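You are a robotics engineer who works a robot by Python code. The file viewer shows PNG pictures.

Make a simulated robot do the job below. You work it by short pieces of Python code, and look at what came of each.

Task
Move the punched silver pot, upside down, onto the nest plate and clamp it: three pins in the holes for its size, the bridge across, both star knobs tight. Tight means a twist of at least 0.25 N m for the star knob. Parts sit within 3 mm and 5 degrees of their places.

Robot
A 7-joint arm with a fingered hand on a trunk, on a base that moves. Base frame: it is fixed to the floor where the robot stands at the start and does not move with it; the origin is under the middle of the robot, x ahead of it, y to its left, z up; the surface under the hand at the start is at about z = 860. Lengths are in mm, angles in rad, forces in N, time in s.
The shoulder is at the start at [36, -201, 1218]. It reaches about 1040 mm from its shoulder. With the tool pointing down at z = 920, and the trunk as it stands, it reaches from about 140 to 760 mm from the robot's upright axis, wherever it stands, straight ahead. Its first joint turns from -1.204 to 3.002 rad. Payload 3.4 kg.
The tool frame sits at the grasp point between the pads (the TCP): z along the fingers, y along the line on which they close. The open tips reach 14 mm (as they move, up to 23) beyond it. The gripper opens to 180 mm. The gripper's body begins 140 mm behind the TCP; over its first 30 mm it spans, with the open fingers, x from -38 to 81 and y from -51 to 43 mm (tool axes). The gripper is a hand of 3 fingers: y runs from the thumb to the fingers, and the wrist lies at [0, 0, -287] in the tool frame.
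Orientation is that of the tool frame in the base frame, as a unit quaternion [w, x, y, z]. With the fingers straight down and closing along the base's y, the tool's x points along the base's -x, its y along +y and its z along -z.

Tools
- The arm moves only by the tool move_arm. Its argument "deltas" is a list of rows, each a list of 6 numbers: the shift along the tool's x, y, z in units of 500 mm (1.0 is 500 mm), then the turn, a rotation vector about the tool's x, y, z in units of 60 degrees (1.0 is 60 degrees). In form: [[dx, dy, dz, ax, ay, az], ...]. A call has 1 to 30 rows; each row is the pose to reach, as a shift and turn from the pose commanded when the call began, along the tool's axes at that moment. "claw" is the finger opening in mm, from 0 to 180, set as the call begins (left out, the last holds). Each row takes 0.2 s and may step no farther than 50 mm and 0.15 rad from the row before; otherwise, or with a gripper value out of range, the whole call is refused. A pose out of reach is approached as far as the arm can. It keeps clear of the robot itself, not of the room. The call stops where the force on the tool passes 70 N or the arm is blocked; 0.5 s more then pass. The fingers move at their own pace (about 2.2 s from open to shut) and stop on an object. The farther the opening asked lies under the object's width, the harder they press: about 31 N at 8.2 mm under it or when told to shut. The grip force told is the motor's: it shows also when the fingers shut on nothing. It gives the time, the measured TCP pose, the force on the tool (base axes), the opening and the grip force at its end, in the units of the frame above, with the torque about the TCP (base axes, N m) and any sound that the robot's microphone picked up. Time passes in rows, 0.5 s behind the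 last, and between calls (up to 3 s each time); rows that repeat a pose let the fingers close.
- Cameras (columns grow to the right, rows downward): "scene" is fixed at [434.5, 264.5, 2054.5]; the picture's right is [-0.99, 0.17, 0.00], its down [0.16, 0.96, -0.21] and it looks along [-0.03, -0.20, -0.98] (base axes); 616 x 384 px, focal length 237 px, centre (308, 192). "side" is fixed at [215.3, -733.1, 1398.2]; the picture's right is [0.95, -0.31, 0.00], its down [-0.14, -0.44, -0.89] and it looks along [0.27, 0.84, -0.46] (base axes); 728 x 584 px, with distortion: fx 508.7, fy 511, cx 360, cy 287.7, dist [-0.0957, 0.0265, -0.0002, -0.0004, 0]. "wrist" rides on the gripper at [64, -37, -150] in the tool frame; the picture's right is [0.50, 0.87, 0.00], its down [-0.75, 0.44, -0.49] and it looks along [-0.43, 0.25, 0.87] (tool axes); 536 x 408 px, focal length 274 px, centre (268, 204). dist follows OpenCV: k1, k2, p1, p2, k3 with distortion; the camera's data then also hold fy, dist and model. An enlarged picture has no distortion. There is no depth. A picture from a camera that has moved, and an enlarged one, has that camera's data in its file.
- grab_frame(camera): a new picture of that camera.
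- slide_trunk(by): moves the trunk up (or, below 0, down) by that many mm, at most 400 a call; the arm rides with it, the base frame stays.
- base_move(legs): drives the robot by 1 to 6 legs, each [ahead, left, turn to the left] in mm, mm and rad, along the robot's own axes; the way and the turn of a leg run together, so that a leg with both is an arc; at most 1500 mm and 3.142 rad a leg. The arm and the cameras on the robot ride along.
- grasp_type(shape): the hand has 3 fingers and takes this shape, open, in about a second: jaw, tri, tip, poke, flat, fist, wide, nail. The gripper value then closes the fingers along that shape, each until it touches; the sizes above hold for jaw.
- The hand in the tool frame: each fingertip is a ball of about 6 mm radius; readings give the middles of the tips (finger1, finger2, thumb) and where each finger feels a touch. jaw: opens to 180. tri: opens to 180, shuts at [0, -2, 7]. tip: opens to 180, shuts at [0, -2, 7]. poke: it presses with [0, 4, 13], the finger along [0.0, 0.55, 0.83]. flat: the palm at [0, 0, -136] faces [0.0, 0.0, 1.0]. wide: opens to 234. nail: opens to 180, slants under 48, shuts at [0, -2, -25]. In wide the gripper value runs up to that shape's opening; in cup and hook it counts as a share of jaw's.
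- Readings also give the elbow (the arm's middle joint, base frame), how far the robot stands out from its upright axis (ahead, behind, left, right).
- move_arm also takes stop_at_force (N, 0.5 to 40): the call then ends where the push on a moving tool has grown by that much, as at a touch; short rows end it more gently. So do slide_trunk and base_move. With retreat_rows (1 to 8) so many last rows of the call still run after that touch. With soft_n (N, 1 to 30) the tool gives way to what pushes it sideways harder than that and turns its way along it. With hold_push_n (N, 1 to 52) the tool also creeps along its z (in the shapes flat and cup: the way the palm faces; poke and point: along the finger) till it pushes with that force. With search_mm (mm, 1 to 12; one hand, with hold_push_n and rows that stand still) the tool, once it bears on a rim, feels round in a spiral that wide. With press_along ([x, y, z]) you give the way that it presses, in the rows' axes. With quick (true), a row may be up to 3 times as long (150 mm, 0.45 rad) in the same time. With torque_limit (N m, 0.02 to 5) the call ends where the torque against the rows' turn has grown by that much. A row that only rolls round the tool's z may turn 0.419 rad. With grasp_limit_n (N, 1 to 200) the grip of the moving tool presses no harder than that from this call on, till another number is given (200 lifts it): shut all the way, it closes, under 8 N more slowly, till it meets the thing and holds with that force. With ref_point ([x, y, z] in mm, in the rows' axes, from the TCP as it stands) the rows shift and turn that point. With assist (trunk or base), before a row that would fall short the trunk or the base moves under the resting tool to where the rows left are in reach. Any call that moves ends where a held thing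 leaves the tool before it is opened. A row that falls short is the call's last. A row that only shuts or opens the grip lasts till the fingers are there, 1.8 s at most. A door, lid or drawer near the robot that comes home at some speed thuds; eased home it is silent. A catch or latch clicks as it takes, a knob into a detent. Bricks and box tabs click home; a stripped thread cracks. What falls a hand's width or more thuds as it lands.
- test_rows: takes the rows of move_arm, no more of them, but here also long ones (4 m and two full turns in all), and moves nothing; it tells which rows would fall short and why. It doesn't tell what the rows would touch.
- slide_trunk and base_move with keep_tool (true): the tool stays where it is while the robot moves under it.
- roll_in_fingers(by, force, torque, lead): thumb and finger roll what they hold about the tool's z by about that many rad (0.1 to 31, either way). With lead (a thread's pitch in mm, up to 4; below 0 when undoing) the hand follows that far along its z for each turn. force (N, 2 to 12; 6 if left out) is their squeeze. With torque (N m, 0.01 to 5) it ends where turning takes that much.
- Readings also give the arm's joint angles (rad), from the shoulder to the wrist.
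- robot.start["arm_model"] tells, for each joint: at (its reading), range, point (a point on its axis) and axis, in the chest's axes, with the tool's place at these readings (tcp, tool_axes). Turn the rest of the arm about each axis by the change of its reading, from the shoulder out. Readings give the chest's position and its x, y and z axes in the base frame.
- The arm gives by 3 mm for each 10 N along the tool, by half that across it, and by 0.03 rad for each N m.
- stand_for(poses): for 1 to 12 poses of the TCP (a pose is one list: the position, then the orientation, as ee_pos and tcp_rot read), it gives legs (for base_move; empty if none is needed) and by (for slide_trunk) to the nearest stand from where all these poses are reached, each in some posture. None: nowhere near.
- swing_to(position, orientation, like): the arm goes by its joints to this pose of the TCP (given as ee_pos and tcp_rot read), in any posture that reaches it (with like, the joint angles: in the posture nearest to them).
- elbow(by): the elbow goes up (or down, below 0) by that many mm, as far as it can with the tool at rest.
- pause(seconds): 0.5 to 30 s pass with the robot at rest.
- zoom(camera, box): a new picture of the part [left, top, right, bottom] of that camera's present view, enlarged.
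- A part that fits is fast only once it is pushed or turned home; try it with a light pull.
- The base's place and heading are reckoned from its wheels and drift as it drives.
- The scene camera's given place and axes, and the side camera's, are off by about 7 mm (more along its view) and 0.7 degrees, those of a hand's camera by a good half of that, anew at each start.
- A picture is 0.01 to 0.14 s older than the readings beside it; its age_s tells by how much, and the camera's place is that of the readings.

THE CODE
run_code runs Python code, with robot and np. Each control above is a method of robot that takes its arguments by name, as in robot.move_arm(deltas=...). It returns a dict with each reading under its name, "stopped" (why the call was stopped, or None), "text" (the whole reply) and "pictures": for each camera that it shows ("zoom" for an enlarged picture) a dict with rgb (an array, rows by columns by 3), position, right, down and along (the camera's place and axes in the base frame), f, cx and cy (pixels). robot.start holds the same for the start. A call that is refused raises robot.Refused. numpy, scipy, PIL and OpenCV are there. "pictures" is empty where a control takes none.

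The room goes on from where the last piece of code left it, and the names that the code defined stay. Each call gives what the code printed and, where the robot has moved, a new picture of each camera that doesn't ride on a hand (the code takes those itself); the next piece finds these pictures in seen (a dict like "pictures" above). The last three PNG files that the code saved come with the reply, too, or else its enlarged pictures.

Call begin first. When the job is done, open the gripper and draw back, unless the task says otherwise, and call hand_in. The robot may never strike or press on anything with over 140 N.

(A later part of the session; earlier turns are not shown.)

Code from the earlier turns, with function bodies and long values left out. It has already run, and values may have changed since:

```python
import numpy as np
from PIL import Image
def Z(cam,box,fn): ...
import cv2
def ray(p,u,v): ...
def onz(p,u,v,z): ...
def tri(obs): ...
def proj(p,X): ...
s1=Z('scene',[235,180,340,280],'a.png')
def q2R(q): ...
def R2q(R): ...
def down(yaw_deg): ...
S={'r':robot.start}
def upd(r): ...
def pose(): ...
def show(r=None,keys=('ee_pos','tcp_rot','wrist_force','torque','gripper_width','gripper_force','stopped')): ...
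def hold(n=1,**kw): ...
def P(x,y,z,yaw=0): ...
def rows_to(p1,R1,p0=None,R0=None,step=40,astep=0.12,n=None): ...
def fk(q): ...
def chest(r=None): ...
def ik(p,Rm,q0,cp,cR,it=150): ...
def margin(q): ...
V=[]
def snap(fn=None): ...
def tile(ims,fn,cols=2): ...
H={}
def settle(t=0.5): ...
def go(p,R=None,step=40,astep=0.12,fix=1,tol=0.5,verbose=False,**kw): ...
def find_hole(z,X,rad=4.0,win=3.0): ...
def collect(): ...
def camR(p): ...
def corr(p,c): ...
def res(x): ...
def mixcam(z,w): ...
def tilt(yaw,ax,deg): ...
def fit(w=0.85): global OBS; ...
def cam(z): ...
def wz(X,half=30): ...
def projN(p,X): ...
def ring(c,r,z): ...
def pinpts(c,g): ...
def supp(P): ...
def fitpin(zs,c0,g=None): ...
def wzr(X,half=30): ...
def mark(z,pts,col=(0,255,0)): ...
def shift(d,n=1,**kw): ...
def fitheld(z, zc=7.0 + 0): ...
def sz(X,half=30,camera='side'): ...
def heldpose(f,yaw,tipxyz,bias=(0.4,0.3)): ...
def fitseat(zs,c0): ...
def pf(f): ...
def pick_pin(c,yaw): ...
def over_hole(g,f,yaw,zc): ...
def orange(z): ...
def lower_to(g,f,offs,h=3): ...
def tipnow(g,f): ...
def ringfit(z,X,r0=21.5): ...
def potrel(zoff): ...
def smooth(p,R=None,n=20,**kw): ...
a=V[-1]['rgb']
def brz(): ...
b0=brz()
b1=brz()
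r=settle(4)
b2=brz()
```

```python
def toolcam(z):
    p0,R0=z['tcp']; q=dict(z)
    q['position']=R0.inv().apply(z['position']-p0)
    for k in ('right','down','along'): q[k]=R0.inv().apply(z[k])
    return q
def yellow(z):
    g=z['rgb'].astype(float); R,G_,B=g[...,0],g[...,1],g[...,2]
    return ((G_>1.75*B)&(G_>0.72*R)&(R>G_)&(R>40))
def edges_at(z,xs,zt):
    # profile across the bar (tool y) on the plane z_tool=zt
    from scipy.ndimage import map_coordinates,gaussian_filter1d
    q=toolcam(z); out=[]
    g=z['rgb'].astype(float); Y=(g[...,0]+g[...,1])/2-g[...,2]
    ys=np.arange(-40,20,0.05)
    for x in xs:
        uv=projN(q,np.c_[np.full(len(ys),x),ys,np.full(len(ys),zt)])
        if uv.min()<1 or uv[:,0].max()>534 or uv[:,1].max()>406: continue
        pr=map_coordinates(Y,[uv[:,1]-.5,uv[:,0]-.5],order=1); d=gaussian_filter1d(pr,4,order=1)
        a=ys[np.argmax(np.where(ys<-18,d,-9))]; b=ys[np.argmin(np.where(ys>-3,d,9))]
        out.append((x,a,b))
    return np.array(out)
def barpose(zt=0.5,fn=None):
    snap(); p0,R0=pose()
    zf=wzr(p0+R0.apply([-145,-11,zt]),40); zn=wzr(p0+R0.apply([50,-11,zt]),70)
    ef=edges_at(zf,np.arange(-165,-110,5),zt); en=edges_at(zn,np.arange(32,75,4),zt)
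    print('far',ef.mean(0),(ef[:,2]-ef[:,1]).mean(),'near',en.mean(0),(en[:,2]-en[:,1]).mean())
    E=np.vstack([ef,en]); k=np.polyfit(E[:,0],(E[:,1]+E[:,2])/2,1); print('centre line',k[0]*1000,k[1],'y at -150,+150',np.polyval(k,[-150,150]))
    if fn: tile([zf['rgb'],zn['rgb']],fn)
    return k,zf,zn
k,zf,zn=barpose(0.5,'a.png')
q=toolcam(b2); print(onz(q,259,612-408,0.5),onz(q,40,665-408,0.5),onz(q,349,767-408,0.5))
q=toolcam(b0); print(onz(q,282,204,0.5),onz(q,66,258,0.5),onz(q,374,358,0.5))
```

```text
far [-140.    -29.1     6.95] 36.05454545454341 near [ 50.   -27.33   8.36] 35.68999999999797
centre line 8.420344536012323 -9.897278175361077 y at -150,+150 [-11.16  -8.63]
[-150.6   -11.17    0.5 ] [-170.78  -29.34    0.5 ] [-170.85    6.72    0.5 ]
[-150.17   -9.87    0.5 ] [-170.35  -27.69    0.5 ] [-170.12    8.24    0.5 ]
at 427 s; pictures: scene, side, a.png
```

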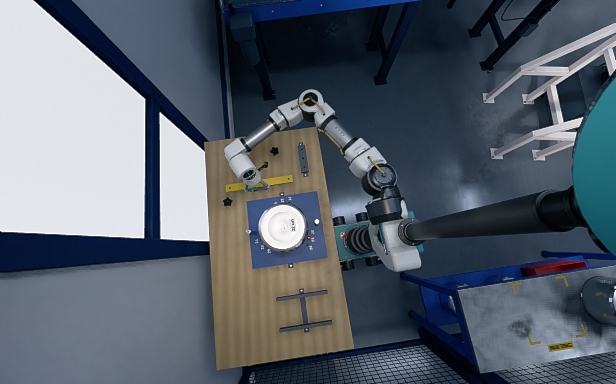

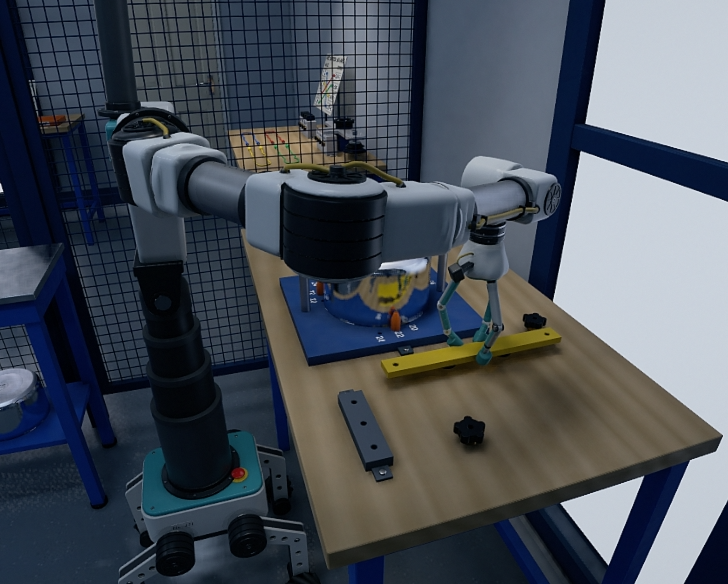

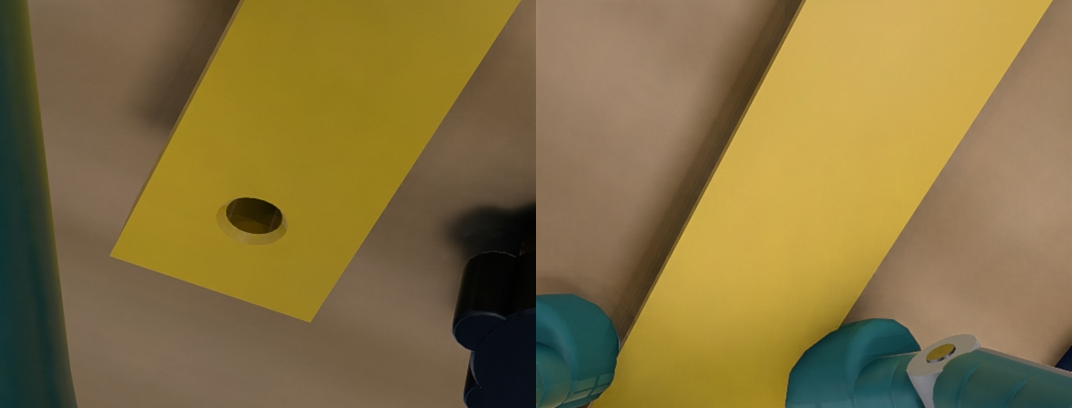

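```python
SF=np.array([688.5,149.4,1040.5]); SN=np.array([389.15,156.85,1040.5])
smooth([638,-82,1090],down(-0.94),n=16); 
smooth([538.4,163,1090],down(-0.94),n=22); show(); print(S['r']['joint angles'],S['r']['fingertips'])
smooth([538.4,163,1064],down(-0.94),n=6,stop_at_force=3); settle(1); show()
k,zf,zn=barpose(0.5,'a.png')
tile([sz(SN+[0,0,8],22)['rgb'],sz(SF+[0,0,8],22)['rgb']],'b.png')
Z('scene',[230,200,335,255],'c.png');
```

```text
{'ee_pos': [539.3, 161.8, 1086.9], 'tcp_rot': [0.0, 0.01, 1.0, 0.001], 'wrist_force': [0.5, 0.5, -5.5], 'torque': [0.06, 0.0, 0.01], 'gripper_width': 41.6, 'gripper_force': 11.1, 'stopped': None}
[1.915, 0.763, -1.529, 1.911, -1.288, 1.728, 2.766] [[15.7, 11.2, 5.4], [-16.4, 11.6, 5.6], [0.0, -32.3, 7.6]]
{'ee_pos': [537.8, 166.2, 1065.5], 'tcp_rot': [0.0, 0.01, 1.0, 0.001], 'wrist_force': [-0.2, 0.3, -3.6], 'torque': [0.0, -0.04, 0.0], 'gripper_width': 41.6, 'gripper_force': 11.2, 'stopped': None}
far [-140.    -28.48    7.63] 36.10909090908885 near [ 50.   -27.45   8.04] 35.48999999999798
centre line 3.828242289478046 -9.893744191379929 y at -150,+150 [-10.47  -9.32]
at 440 s; pictures: scene, side, a.png, b.png, c.png
```

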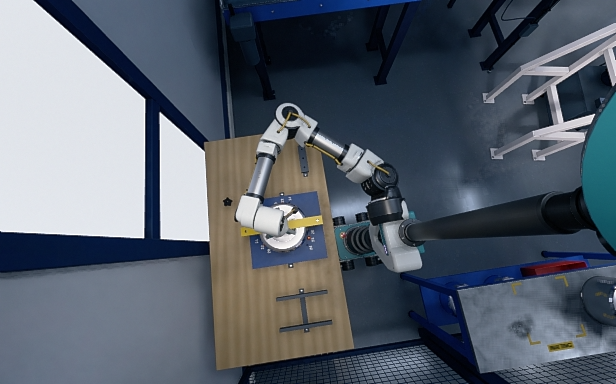

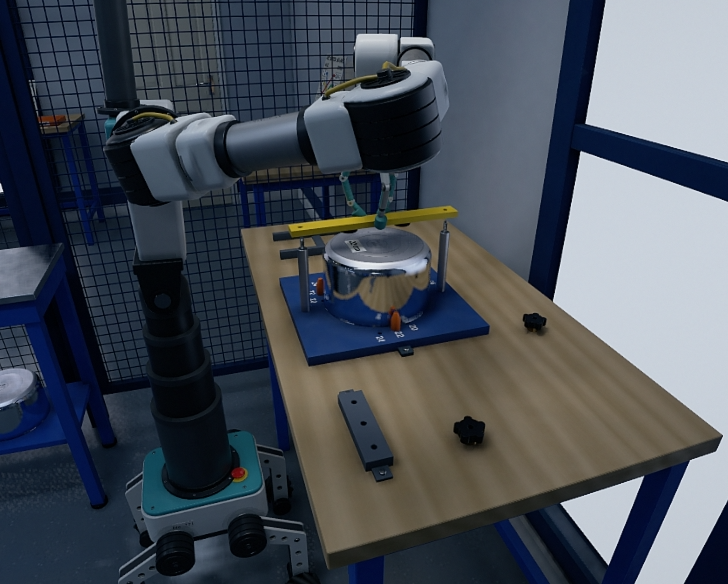

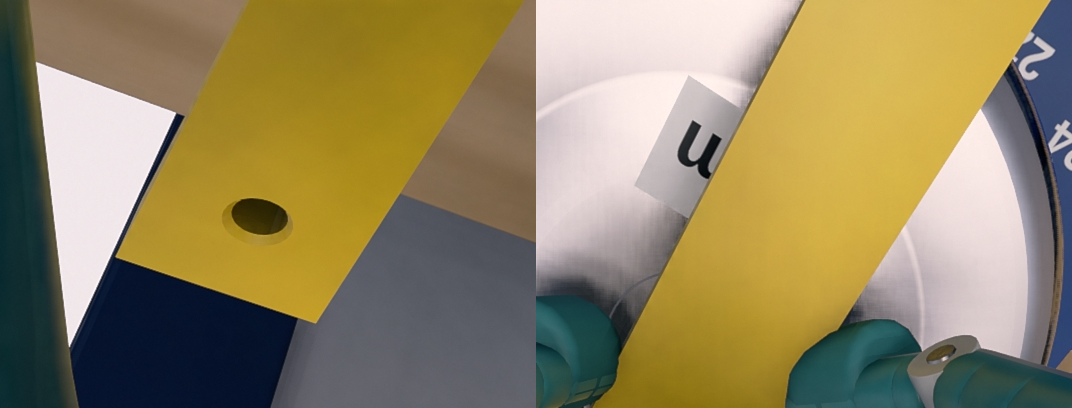

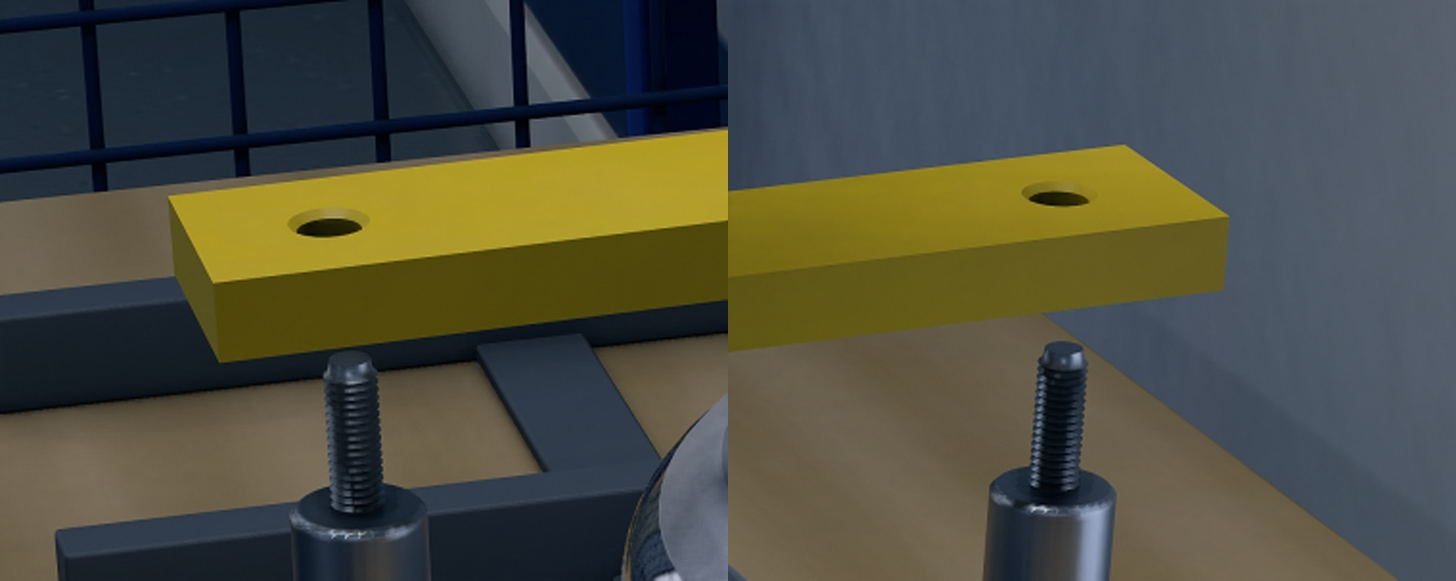

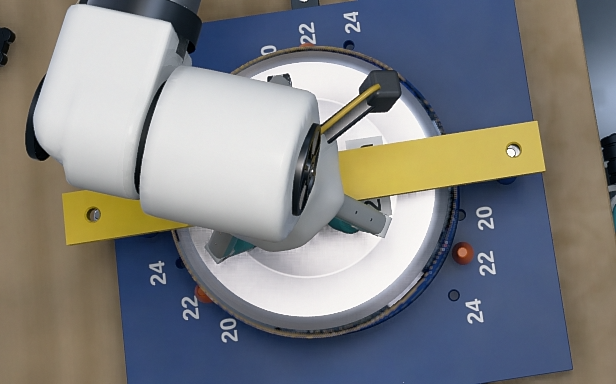

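```python
shift([1.0,-2.7,-8],n=4,stop_at_force=3); settle(1); show()
def barviews():
    A=[sz(SN+[0,0,8],18),sz(SF+[0,0,8],18)]; B=[sz(SN+[0,0,12],9,'scene'),sz(SF+[0,0,12],9,'scene')]
    tile([a['rgb'] for a in A],'a.png'); tile([b['rgb'] for b in B],'b.png')
    return A,B
A,B=barviews()
```

```text
{'ee_pos': [539.2, 163.3, 1058.3], 'tcp_rot': [0.0, 0.01, 1.0, 0.001], 'wrist_force': [0.9, 0.3, -3.9], 'torque': [0.03, 0.01, 0.0], 'gripper_width': 41.6, 'gripper_force': 10.8, 'stopped': None}
at 442 s; pictures: scene, side, a.png, b.png
```

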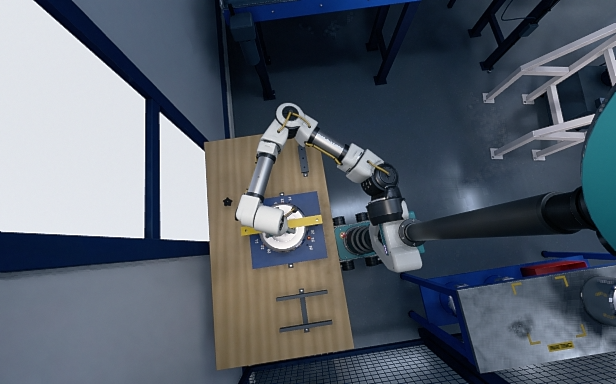

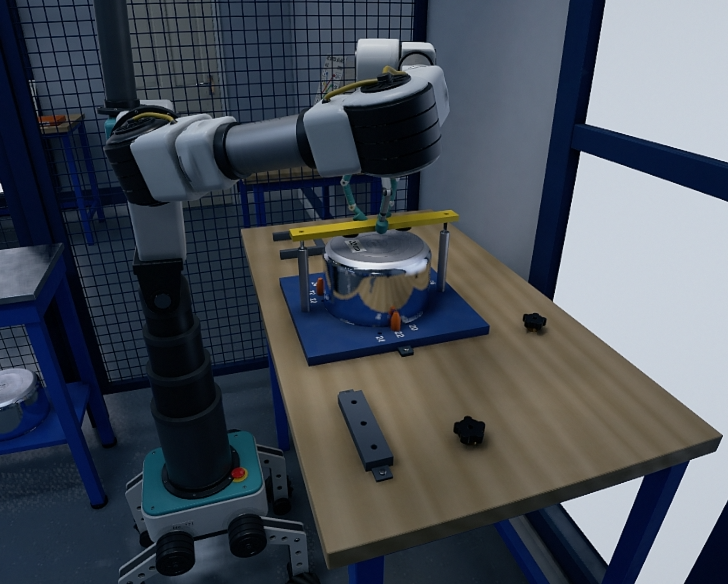

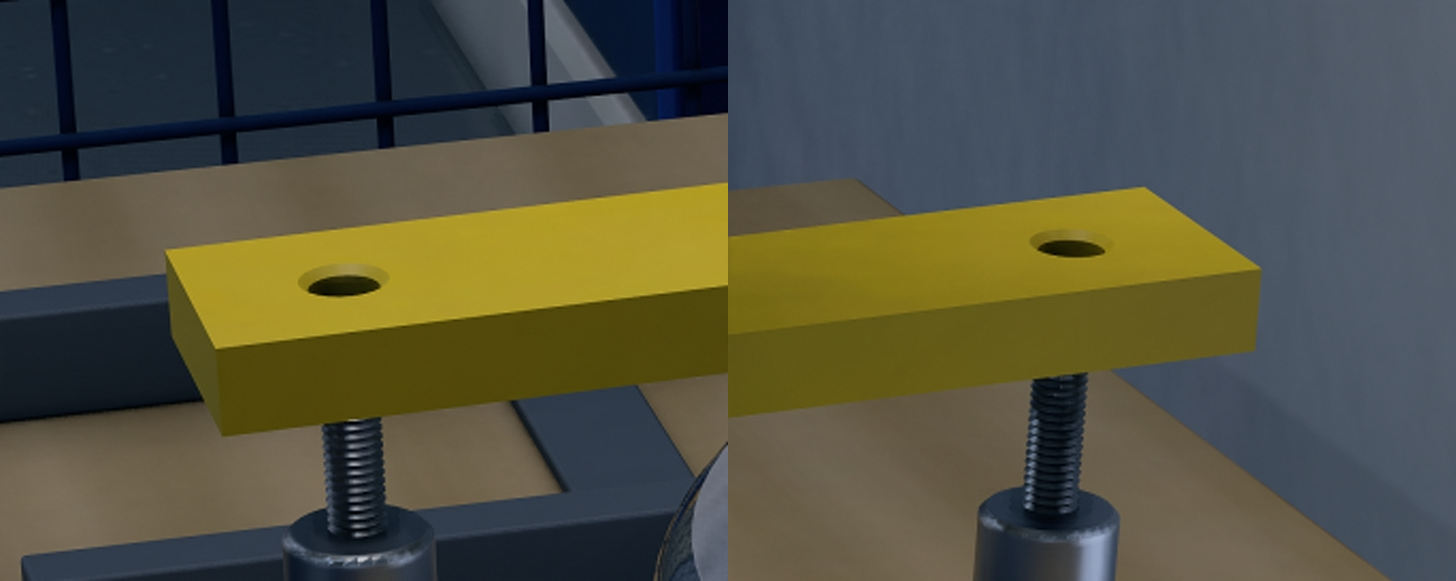

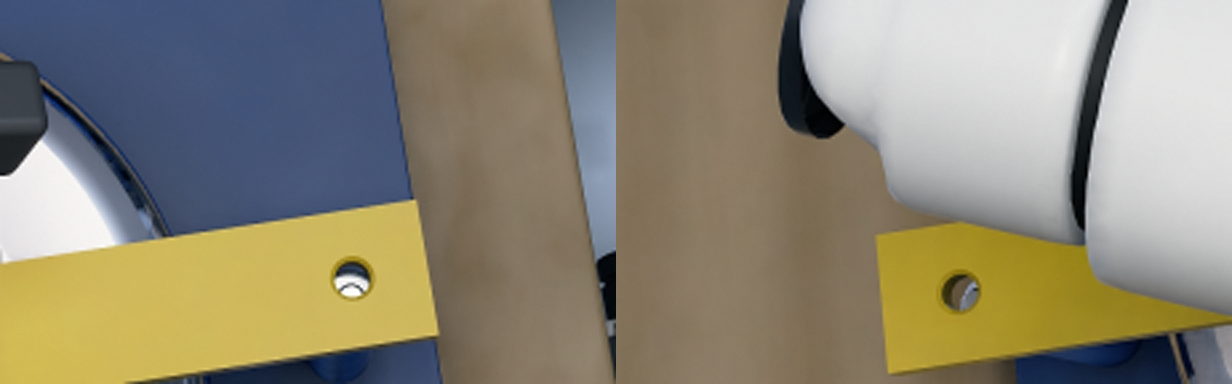

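```python
def crop(z,u,v,h=22,k=10):
    im=z['rgb'][int(v)-h:int(v)+h,int(u)-h:int(u)+h]
    return cv2.resize(im,None,fx=k,fy=k,interpolation=cv2.INTER_CUBIC)
tile([crop(s1,421,160),crop(s1,157,198),crop(B[0],352,280,30,7),crop(B[1],961-616,292,30,7)],'a.png')
print([proj(s1,X) for X in (SN,SF,SN-[0,0,23.5],SF-[0,0,23.5],H['A22'],H['B22'],H['C22'])])
print(B[0]['f'],s1['f'])
```

```text
[array([410.65, 132.87]), array([142.82, 171.42]), array([410.12, 135.18]), array([148.26, 172.88]), array([281.42,  71.74]), array([379.29, 199.62]), array([215.36, 222.59])]
3794.8 910.7
at 442 s; pictures: a.png
```

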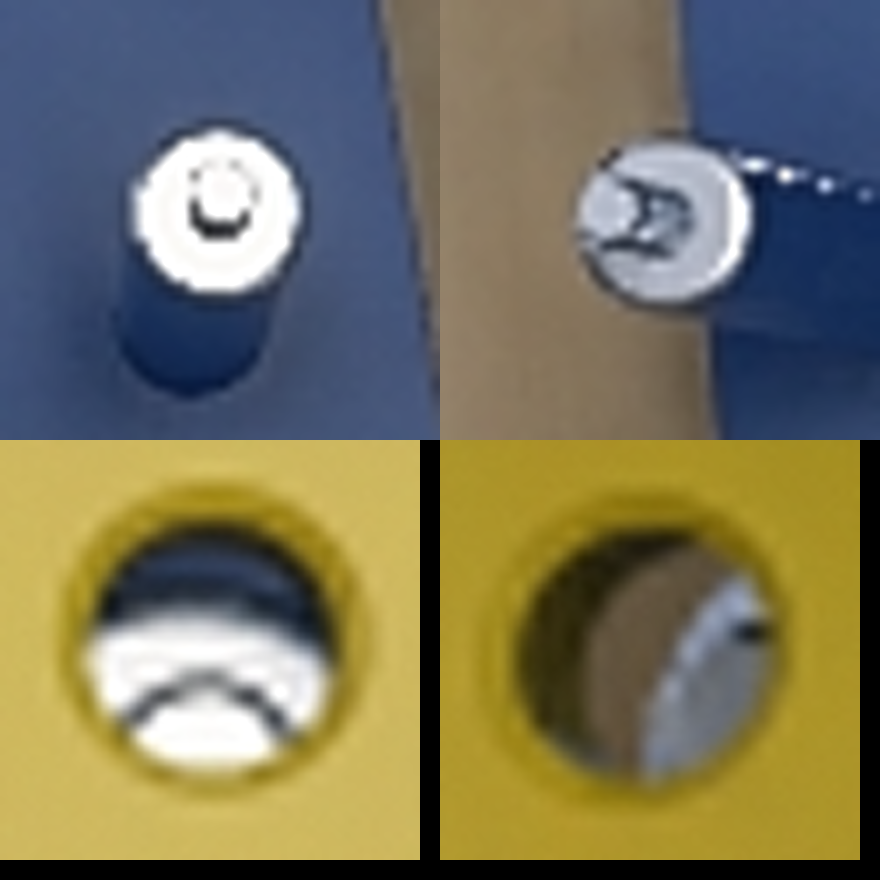

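```python
sn_=onz(s1,421.2,157.0,1040.5); sf_=onz(s1,152.0,196.7,1040.5)
hn=onz(B[0],352.7,278.7,1058); hf=onz(B[1],343.1,292.3,1058)
print(sn_,sf_,np.linalg.norm(sf_-sn_),np.linalg.norm(hf-hn)); print('near',hn-sn_,'far',hf-sf_)
p0,R0=pose(); print('by wrist: near',p0+R0.apply([149.4,-9.3,0.5])-SN,'far',p0+R0.apply([-150.6,-10.5,0.5])-SF)
```

```text
[ 382.24  185.23 1040.5 ] [ 681.67  178.56 1040.5 ] 299.49952506698185 299.1518204717769
near [-0.4  -3.34 17.5 ] far [-0.71 -1.42 17.5 ]
by wrist: near [ 0.49  0.14 17.28] far [ 1.06  0.39 17.28]
at 442 s; pictures: none, as the robot has not moved
```

```python
def nudge(d,yawdeg=0,n=1,**kw):
    R0=pose()[1]; dd=R0.inv().apply(np.array(d,float)); rv=R0.inv().apply([0,0,np.radians(yawdeg)])
    return upd(robot.move_arm(deltas=[list(np.r_[dd*(i+1)/n/500,rv*(i+1)/n/(np.pi/3)]) for i in range(n)],**kw))
nudge([0.6,2.4,-2],-0.36,n=2); settle(1); show()
A,B=barviews()
tile([crop(B[0],352,285,30,7),crop(B[1],345,297,30,7)],'c.png')
```

```text
{'ee_pos': [538.9, 164.3, 1055.7], 'tcp_rot': [0.0, 0.01, 1.0, 0.001], 'wrist_force': [0.0, -0.1, -4.1], 'torque': [0.04, 0.0, 0.0], 'gripper_width': 41.6, 'gripper_force': 10.9, 'stopped': None}
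at 444 s; pictures: scene, side, a.png, b.png, c.png
```

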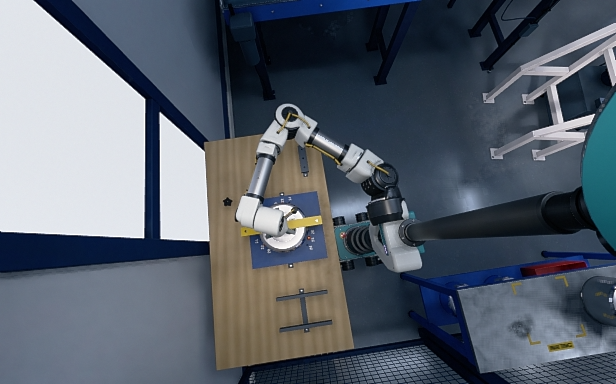

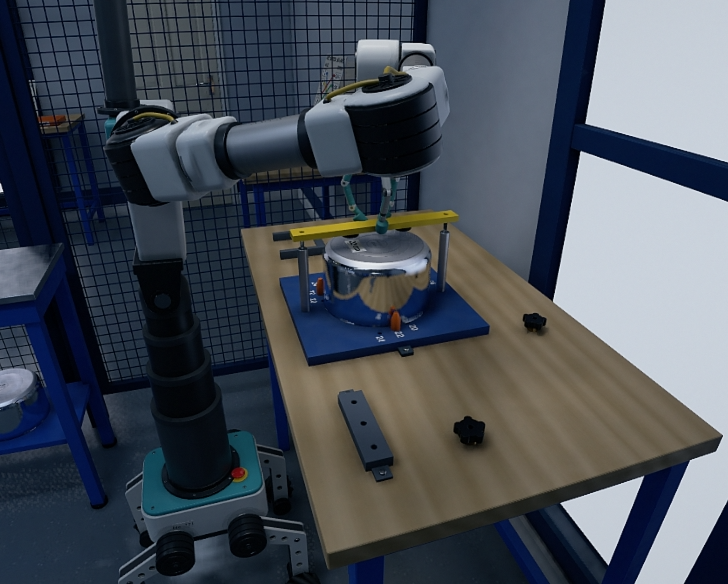

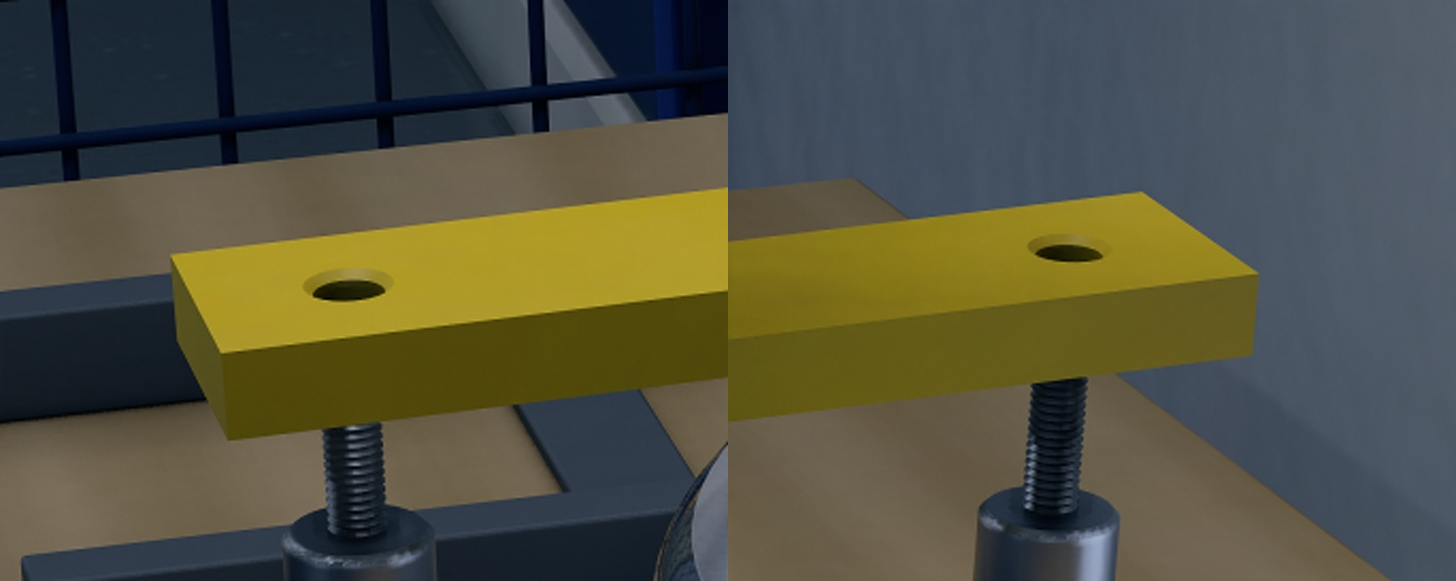

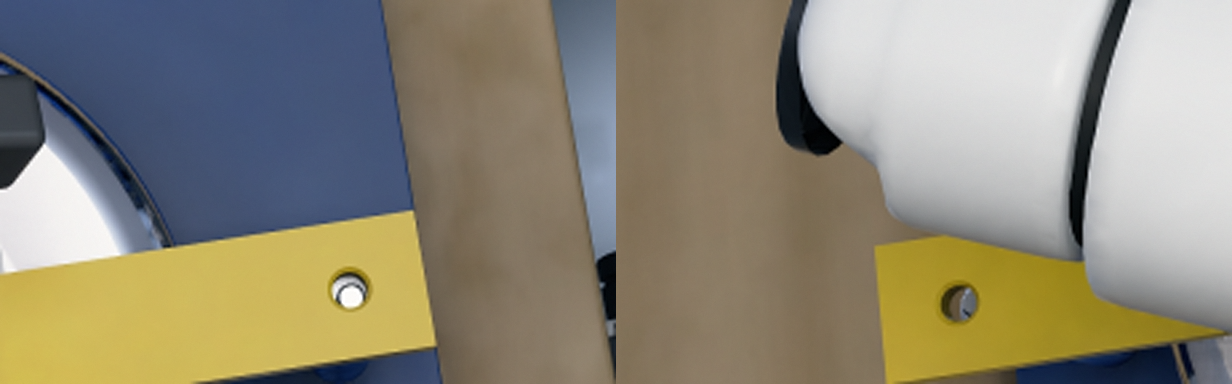

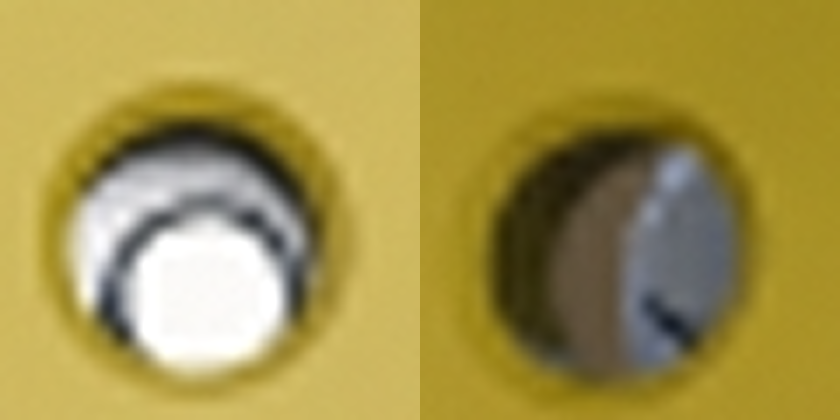

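```python
hn=onz(B[0],322+197/7,255+240/7,1056); hf=onz(B[1],315+(609-420)/7,267+251/7,1056)
print('near',hn-sn_,'far',hf-sf_)
d=-((hn-sn_)+(hf-sf_))/2
r=shift([d[0]*0.7,d[1]*0.7,-12],n=8,stop_at_force=3); show(); print(r['fingertips'])
A,B=barviews()
```

```text
near [ 0.64 -0.89 15.5 ] far [ 0.38  1.06 15.5 ]
{'ee_pos': [538.7, 163.9, 1042.9], 'tcp_rot': [-0.001, 0.01, 1.0, 0.001], 'wrist_force': [-0.2, -0.6, -4.5], 'torque': [0.07, -0.01, -0.03], 'gripper_width': 41.5, 'gripper_force': 10.5, 'stopped': None}
[[15.7, 11.2, 5.4], [-16.4, 11.6, 5.6], [0.0, -32.3, 7.6]]
at 446 s; pictures: scene, side, a.png, b.png
```

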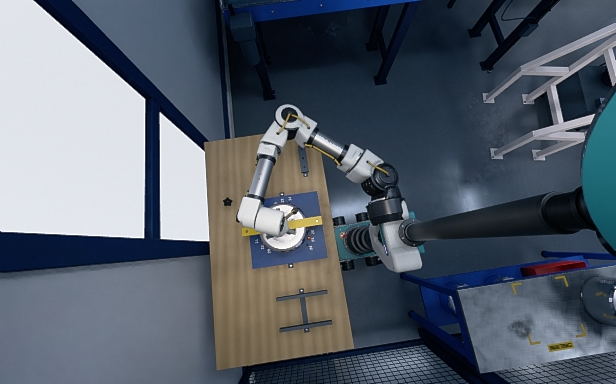

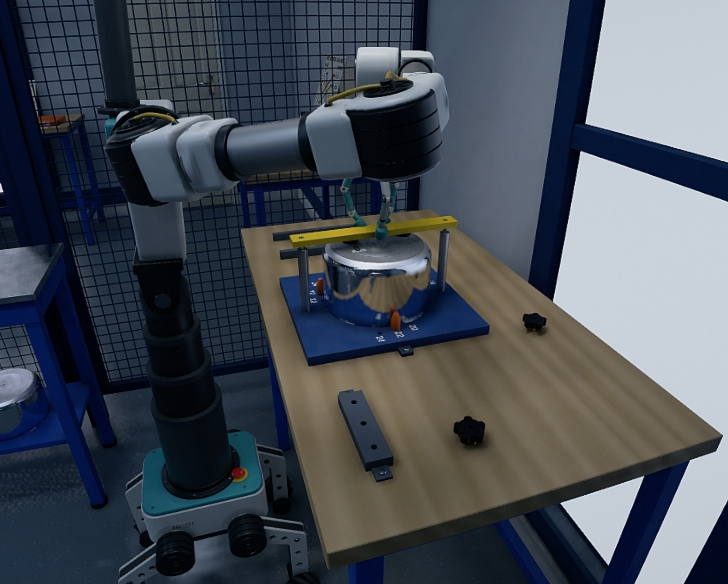

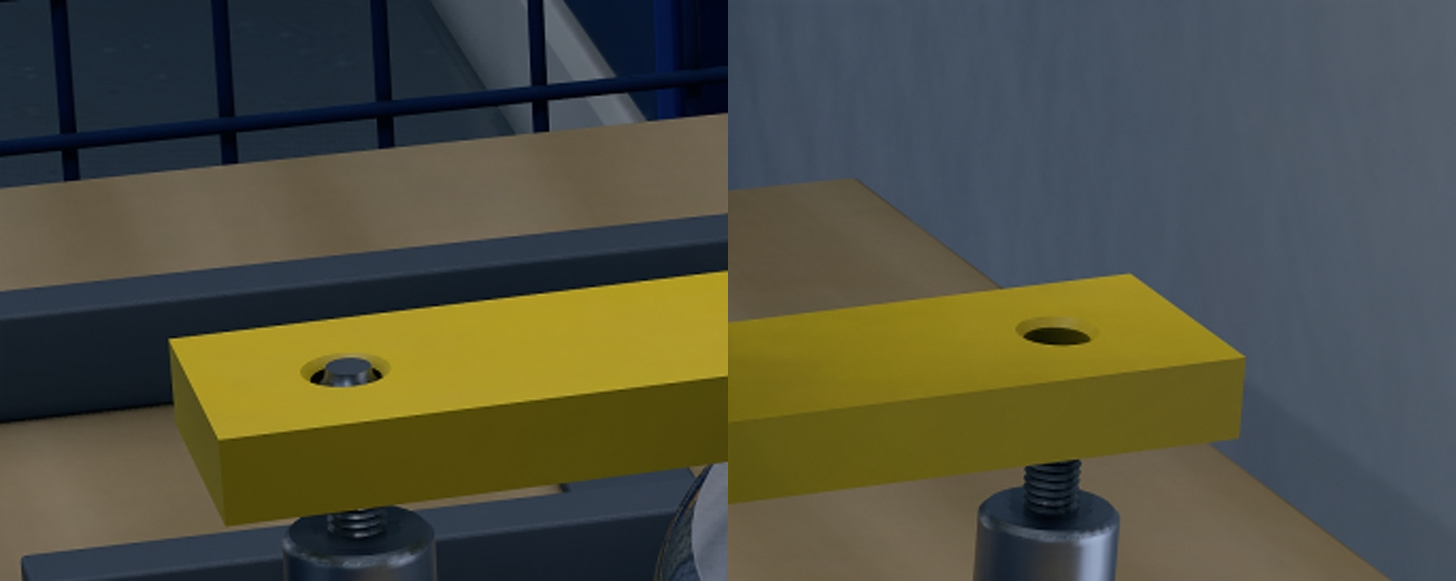

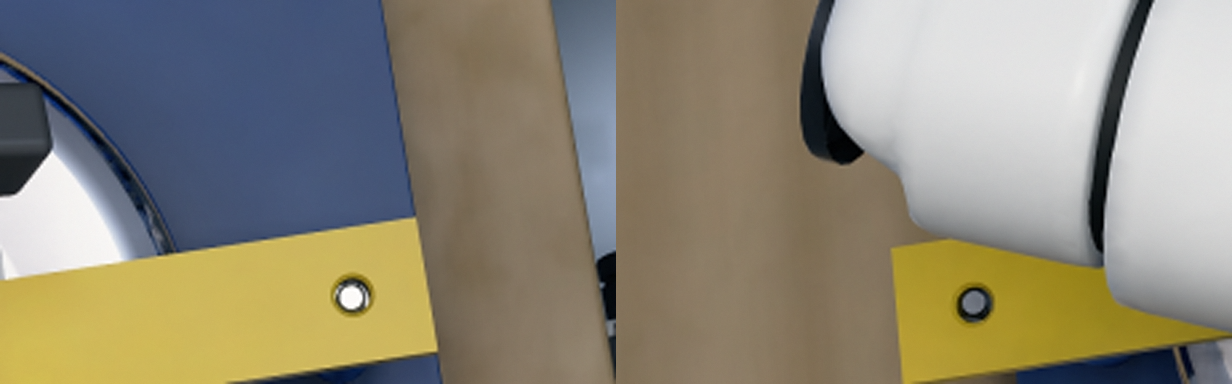

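```python
r=shift([0,0,-18],n=12,stop_at_force=5); show(); print(r['fingertips'])
r=settle(0.7); print(r['mean force'],r['torque'])
A,B=barviews(); Image.fromarray(sz([538,153,1020],45)['rgb']).save('b.png')
```

```text
{'ee_pos': [538.8, 164.8, 1031.3], 'tcp_rot': [0.0, 0.01, 1.0, 0.0], 'wrist_force': [1.4, -0.2, -1.6], 'torque': [0.0, 0.01, 0.01], 'gripper_width': 41.6, 'gripper_force': 10.5, 'stopped': "stopped in row 12: the force on the tool changed by as much as was asked; the commanded pose now lies on the row's line, as far along as the tool got"}
[[15.7, 11.2, 5.4], [-16.4, 11.6, 5.6], [0.0, -32.3, 7.6]]
[0.13, -0.05, -1.99] [0.0, 0.03, -0.06]
at 449 s; pictures: scene, side, a.png, b.png
```

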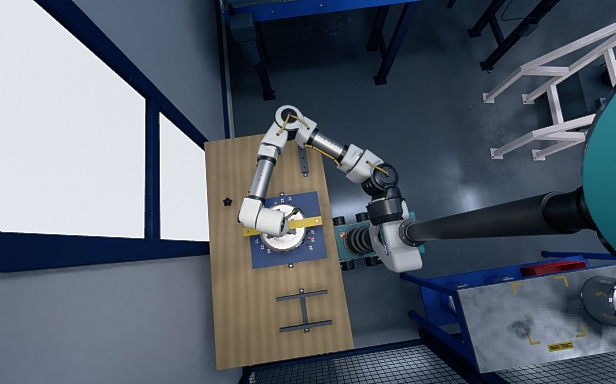

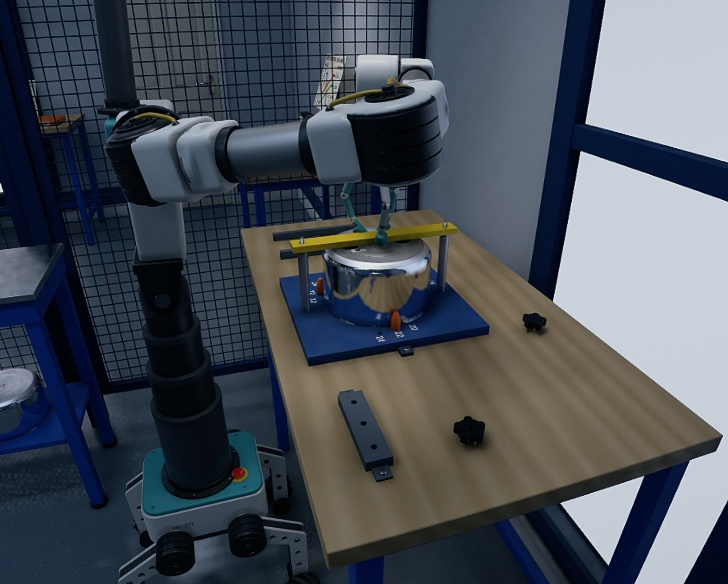

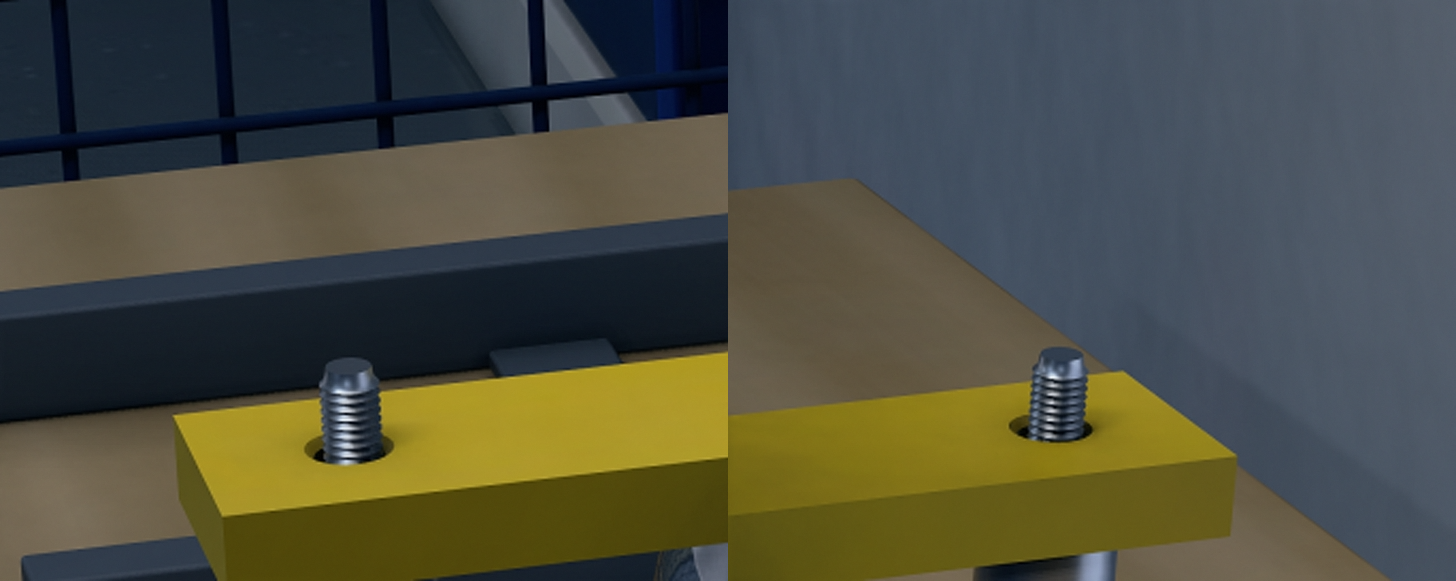

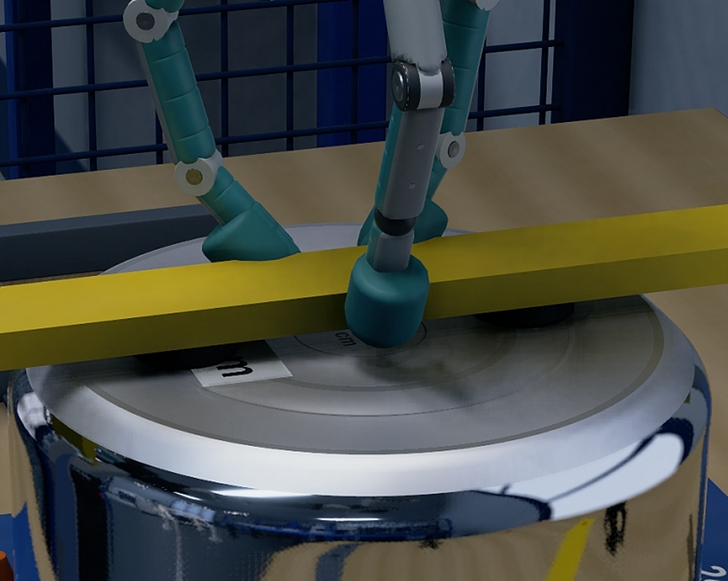

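```python
shift([0,0,-0.6]); hold(5,claw=85); r=shift([0,0,70],n=5); show()
go([560,-60,1100],down(30),fix=0,claw=120)
KN={1:np.array([533,-262,885.]),2:np.array([800,-30,885.])}; KZ={1:[],2:[]}
go([545,-270,980],down(60),fix=0); settle(); snap(); KZ[1].append(wz(KN[1],42))
go([570,-250,960],down(150),fix=0); settle(); snap(); KZ[1].append(wz(KN[1],42))
go([770,-50,980],down(0),fix=0); settle(); snap(); KZ[2].append(wz(KN[2],42)); print(S['r']['joint angles'])
go([795,-70,970],down(60),fix=0); settle(); snap(); KZ[2].append(wz(KN[2],42)); print(S['r']['joint angles'])
def gam(im,g=0.5): return (255*(im/255.)**g).astype(np.uint8)
tile([gam(z['rgb']) for z in KZ[1]+KZ[2]],'a.png')
tile([gam(sz(KN[1]-[0,0,10],22)['rgb']),gam(sz(KN[2]-[0,0,10],18)['rgb'])],'b.png')
```

```text
{'ee_pos': [536.2, 164.6, 1099.4], 'tcp_rot': [0.0, 0.01, 1.0, 0.001], 'wrist_force': [0.3, 0.2, 0.1], 'torque': [-0.01, -0.01, 0.0], 'gripper_width': 84.8, 'gripper_force': 0.1, 'stopped': None}
[1.587, 0.785, -1.372, 1.082, -1.677, 1.721, 1.857]
[1.592, 0.744, -1.391, 0.934, -1.689, 1.688, 0.707]
at 473 s; pictures: scene, side, a.png, b.png
```

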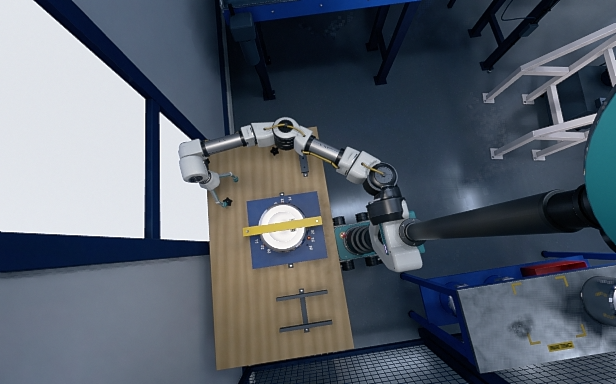

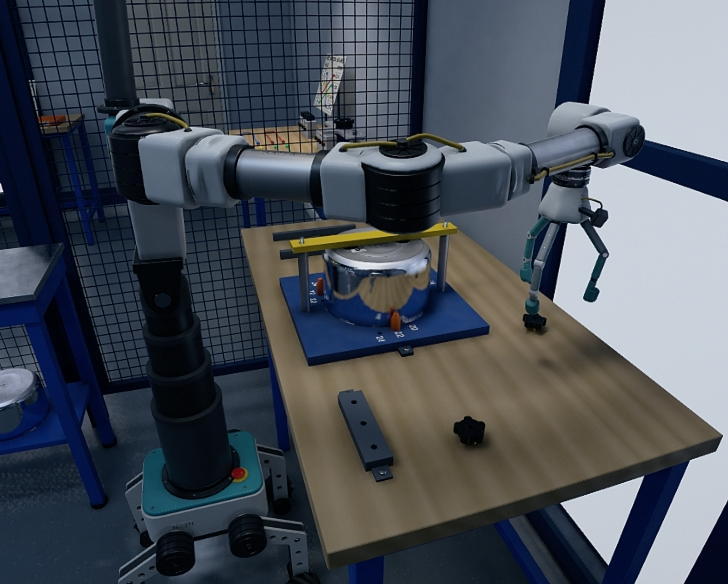

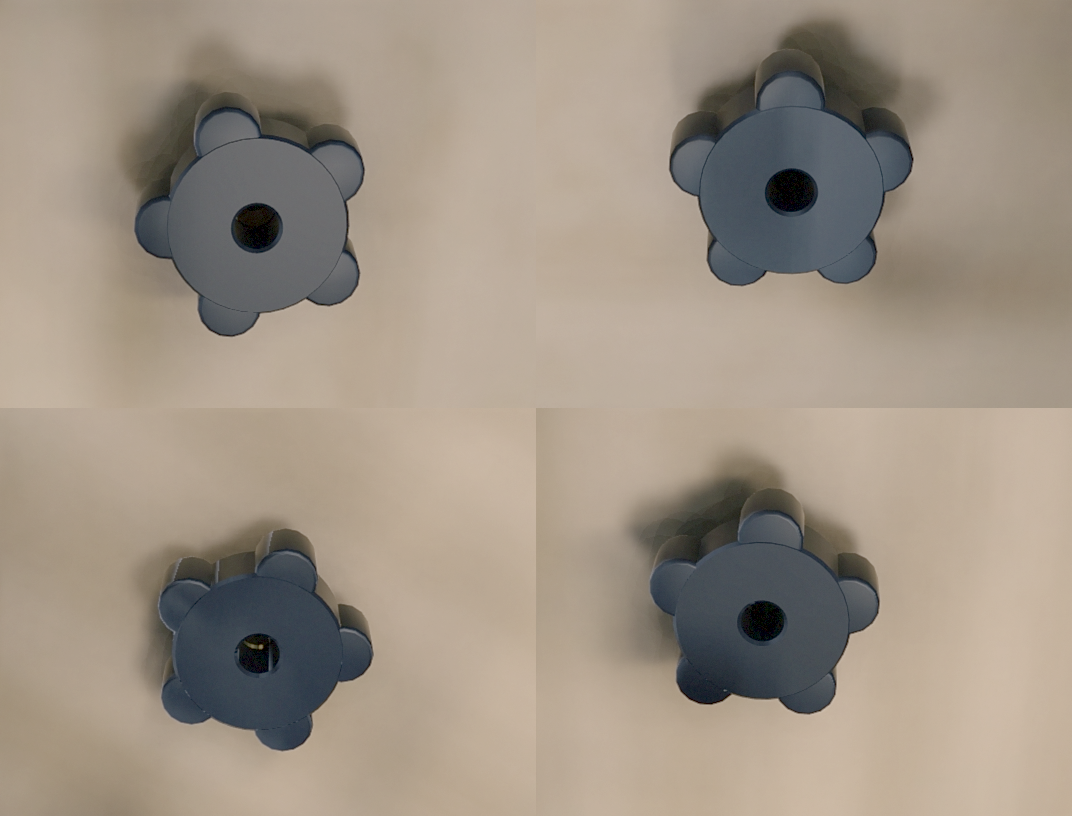

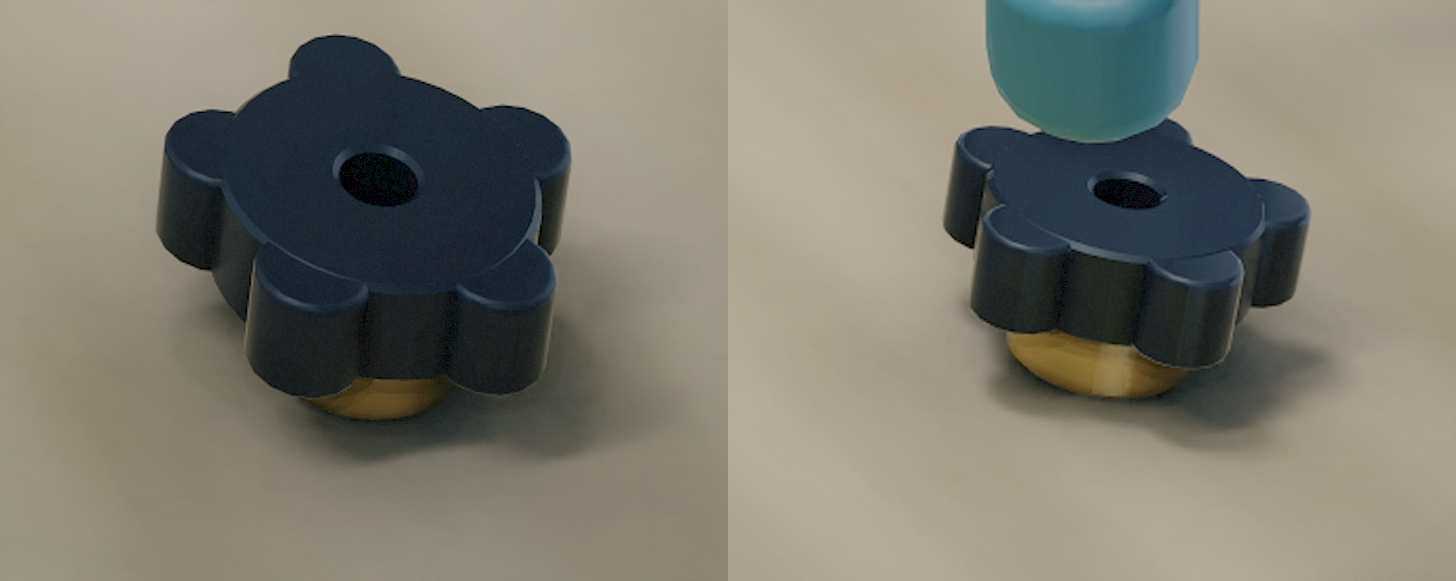

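```python
K1,e1=tri([(KZ[1][0],257,227.5),(KZ[1][1],791.5-536,192)]); K2,e2=tri([(KZ[2][0],258,655.5-408),(KZ[2][1],762-536,622.5-408)])
print(K1,e1,K2,e2)
def polar(z,pts,c,zt):
    c0=onz(z,*c,zt)
    return [(round(float(np.linalg.norm((onz(z,u,v,zt)-c0)[:2])),1),round(float(np.degrees(np.arctan2(*(onz(z,u,v,zt)-c0)[[1,0]]))%72),1)) for u,v in pts],c0
print(polar(KZ[1][0],[(228,139),(333,171),(329,277),(229,308),(166,227)],(257,227.5),885))
print(polar(KZ[1][0],[(135,227),(168,227),(347,227),(231,227)],(257,227.5),885))
print(polar(KZ[2][1],[(771-536,541-408),(849-536,604-408),(807-536,688-408),(706-536,679-408),(681-536,588-408)],(762-536,622.5-408),885))
zs_=sz(KN[2]-[0,0,10],18); 
for zz in (860,870,871,885): print(zz,proj(zs_,[K2[0],K2[1],zz]))
```

```text
[ 535.72 -258.81  887.01] [0.99, 0.99] [808.79 -27.66 885.74] [0.54, 0.54]
([(18.1, 0.3), (18.1, 1.6), (17.7, 0.8), (17.5, 0.0), (17.7, 71.4)], array([ 535.02, -257.34,  885.  ]))
([(23.8, 71.5), (17.3, 71.4), (17.5, 36.1), (5.1, 70.6)], array([ 535.02, -257.34,  885.  ]))
([(17.7, 46.3), (18.0, 48.4), (17.5, 48.1), (17.5, 46.7), (17.6, 45.7)], array([808.52, -27.81, 885.  ]))
860 [388.88 364.04]
870 [400.73 301.04]
871 [401.92 294.7 ]
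885 [418.7  205.43]
at 473 s; pictures: 699_zoom.png
```

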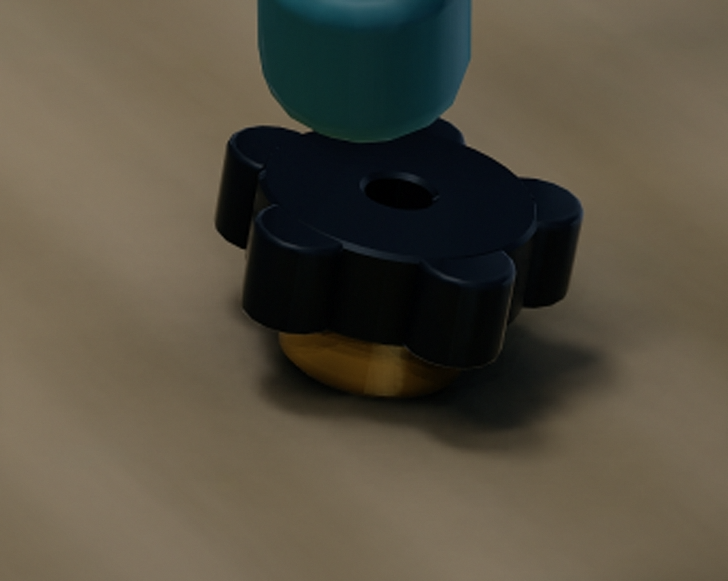

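```python
from scipy.ndimage import map_coordinates
from scipy.optimize import minimize
def knobfit(z,X,rng_=5):
    # centre from the dark bore's chamfer ring and the hub edge; phase from lobes
    g=cv2.GaussianBlur(np.log(z['rgb'].astype(np.float32).mean(2)+4),(0,0),1.0)
    def val(c,r,zz=None):
        q=projN(z,ring(c,r,X[2] if zz is None else zz)); return map_coordinates(g,[q[:,1]-.5,q[:,0]-.5],order=1,mode='nearest')
    def sc_(c): return np.clip(val(c,5.6)-val(c,4.5),-0.5,0.5).mean()+0.3*np.clip(val(c,6.2)-val(c,3.2),-1,1).mean()
    best=max((sc_([X[0]+a,X[1]+b]),a,b) for a in np.arange(-rng_,rng_+.1,.4) for b in np.arange(-rng_,rng_+.1,.4))
    x0_=np.array([X[0]+best[1],X[1]+best[2]])
    s=minimize(lambda x:-sc_(x),x0_,method='Nelder-Mead',options=dict(initial_simplex=x0_+np.vstack([np.zeros(2),0.2*np.eye(2)])))
    return s.x,-s.fun
def knobmark(z,c,zt,ph):
    pts=[ring(c,5.1,zt),ring(c,17.5,zt)]+[ring(np.array(c[:2])+17.7*np.array([np.cos(a),np.sin(a)]),6.2,zt)[::3] for a in np.radians(ph+72*np.arange(5))]
    zz=dict(z); zz['rgb']=gam(z['rgb'],0.6); im=zz['rgb'].copy()
    for q in projN(z,np.vstack(pts)):
        if 0<=q[0]<im.shape[1] and 0<=q[1]<im.shape[0]: im[int(q[1]),int(q[0])]=(0,255,0)
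    return im
def knob_approach(c,yaw,ph):
    R=down(yaw); off=R.apply([0,3.3,0])
    go(np.r_[c,960]+off,R,fix=0,claw=76); go(np.r_[c,912]+off,R,fix=0,step=15); settle(); snap()
    z=wzr(np.r_[c,885],55); c1,s_=knobfit(z,np.r_[c,885]); print(c1,s_)
    assert np.linalg.norm(c1-c)<4
    go(np.r_[c1,885]+off,R,fix=0,step=8,stop_at_force=4); assert not S['r']['stopped']
    for k in range(3):
        snap(); z=wzr(np.r_[c1,885],60); c2,s_=knobfit(z,np.r_[c1,885]); p0,R0=pose()
        d=np.r_[c2,885]+off-p0; print('off',d,s_)
        assert np.linalg.norm(d)<6
        if np.linalg.norm(d[:2])<0.7 and abs(d[2])<1.2: break
        shift(d*0.8)
    Image.fromarray(knobmark(z,c2,885,ph)).save('a.png')
upd(robot.grasp_type(shape='tri'))
knob_approach(np.array([808.7,-27.7]),101,47); show()
Image.fromarray(gam(sz(KN[2],30)['rgb'],0.7)).save('b.png')
```

```text
[808.1 -27.1] 0.800000011920929
off [-1.54  0.17 -2.1 ] 0.800000011920929
off [-0.44 -0.43  1.2 ] 0.800000011920929
off [-0.04 -0.13  1.1 ] 0.800000011920929
{'ee_pos': [804.7, -29.0, 883.9], 'tcp_rot': [0.003, 0.772, -0.636, -0.002], 'wrist_force': [0.0, -0.1, 0.6], 'torque': [0.01, -0.02, -0.02], 'gripper_width': 75.5, 'gripper_force': 0.0, 'stopped': None}
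at 482 s; pictures: scene, side, a.png, b.png
```

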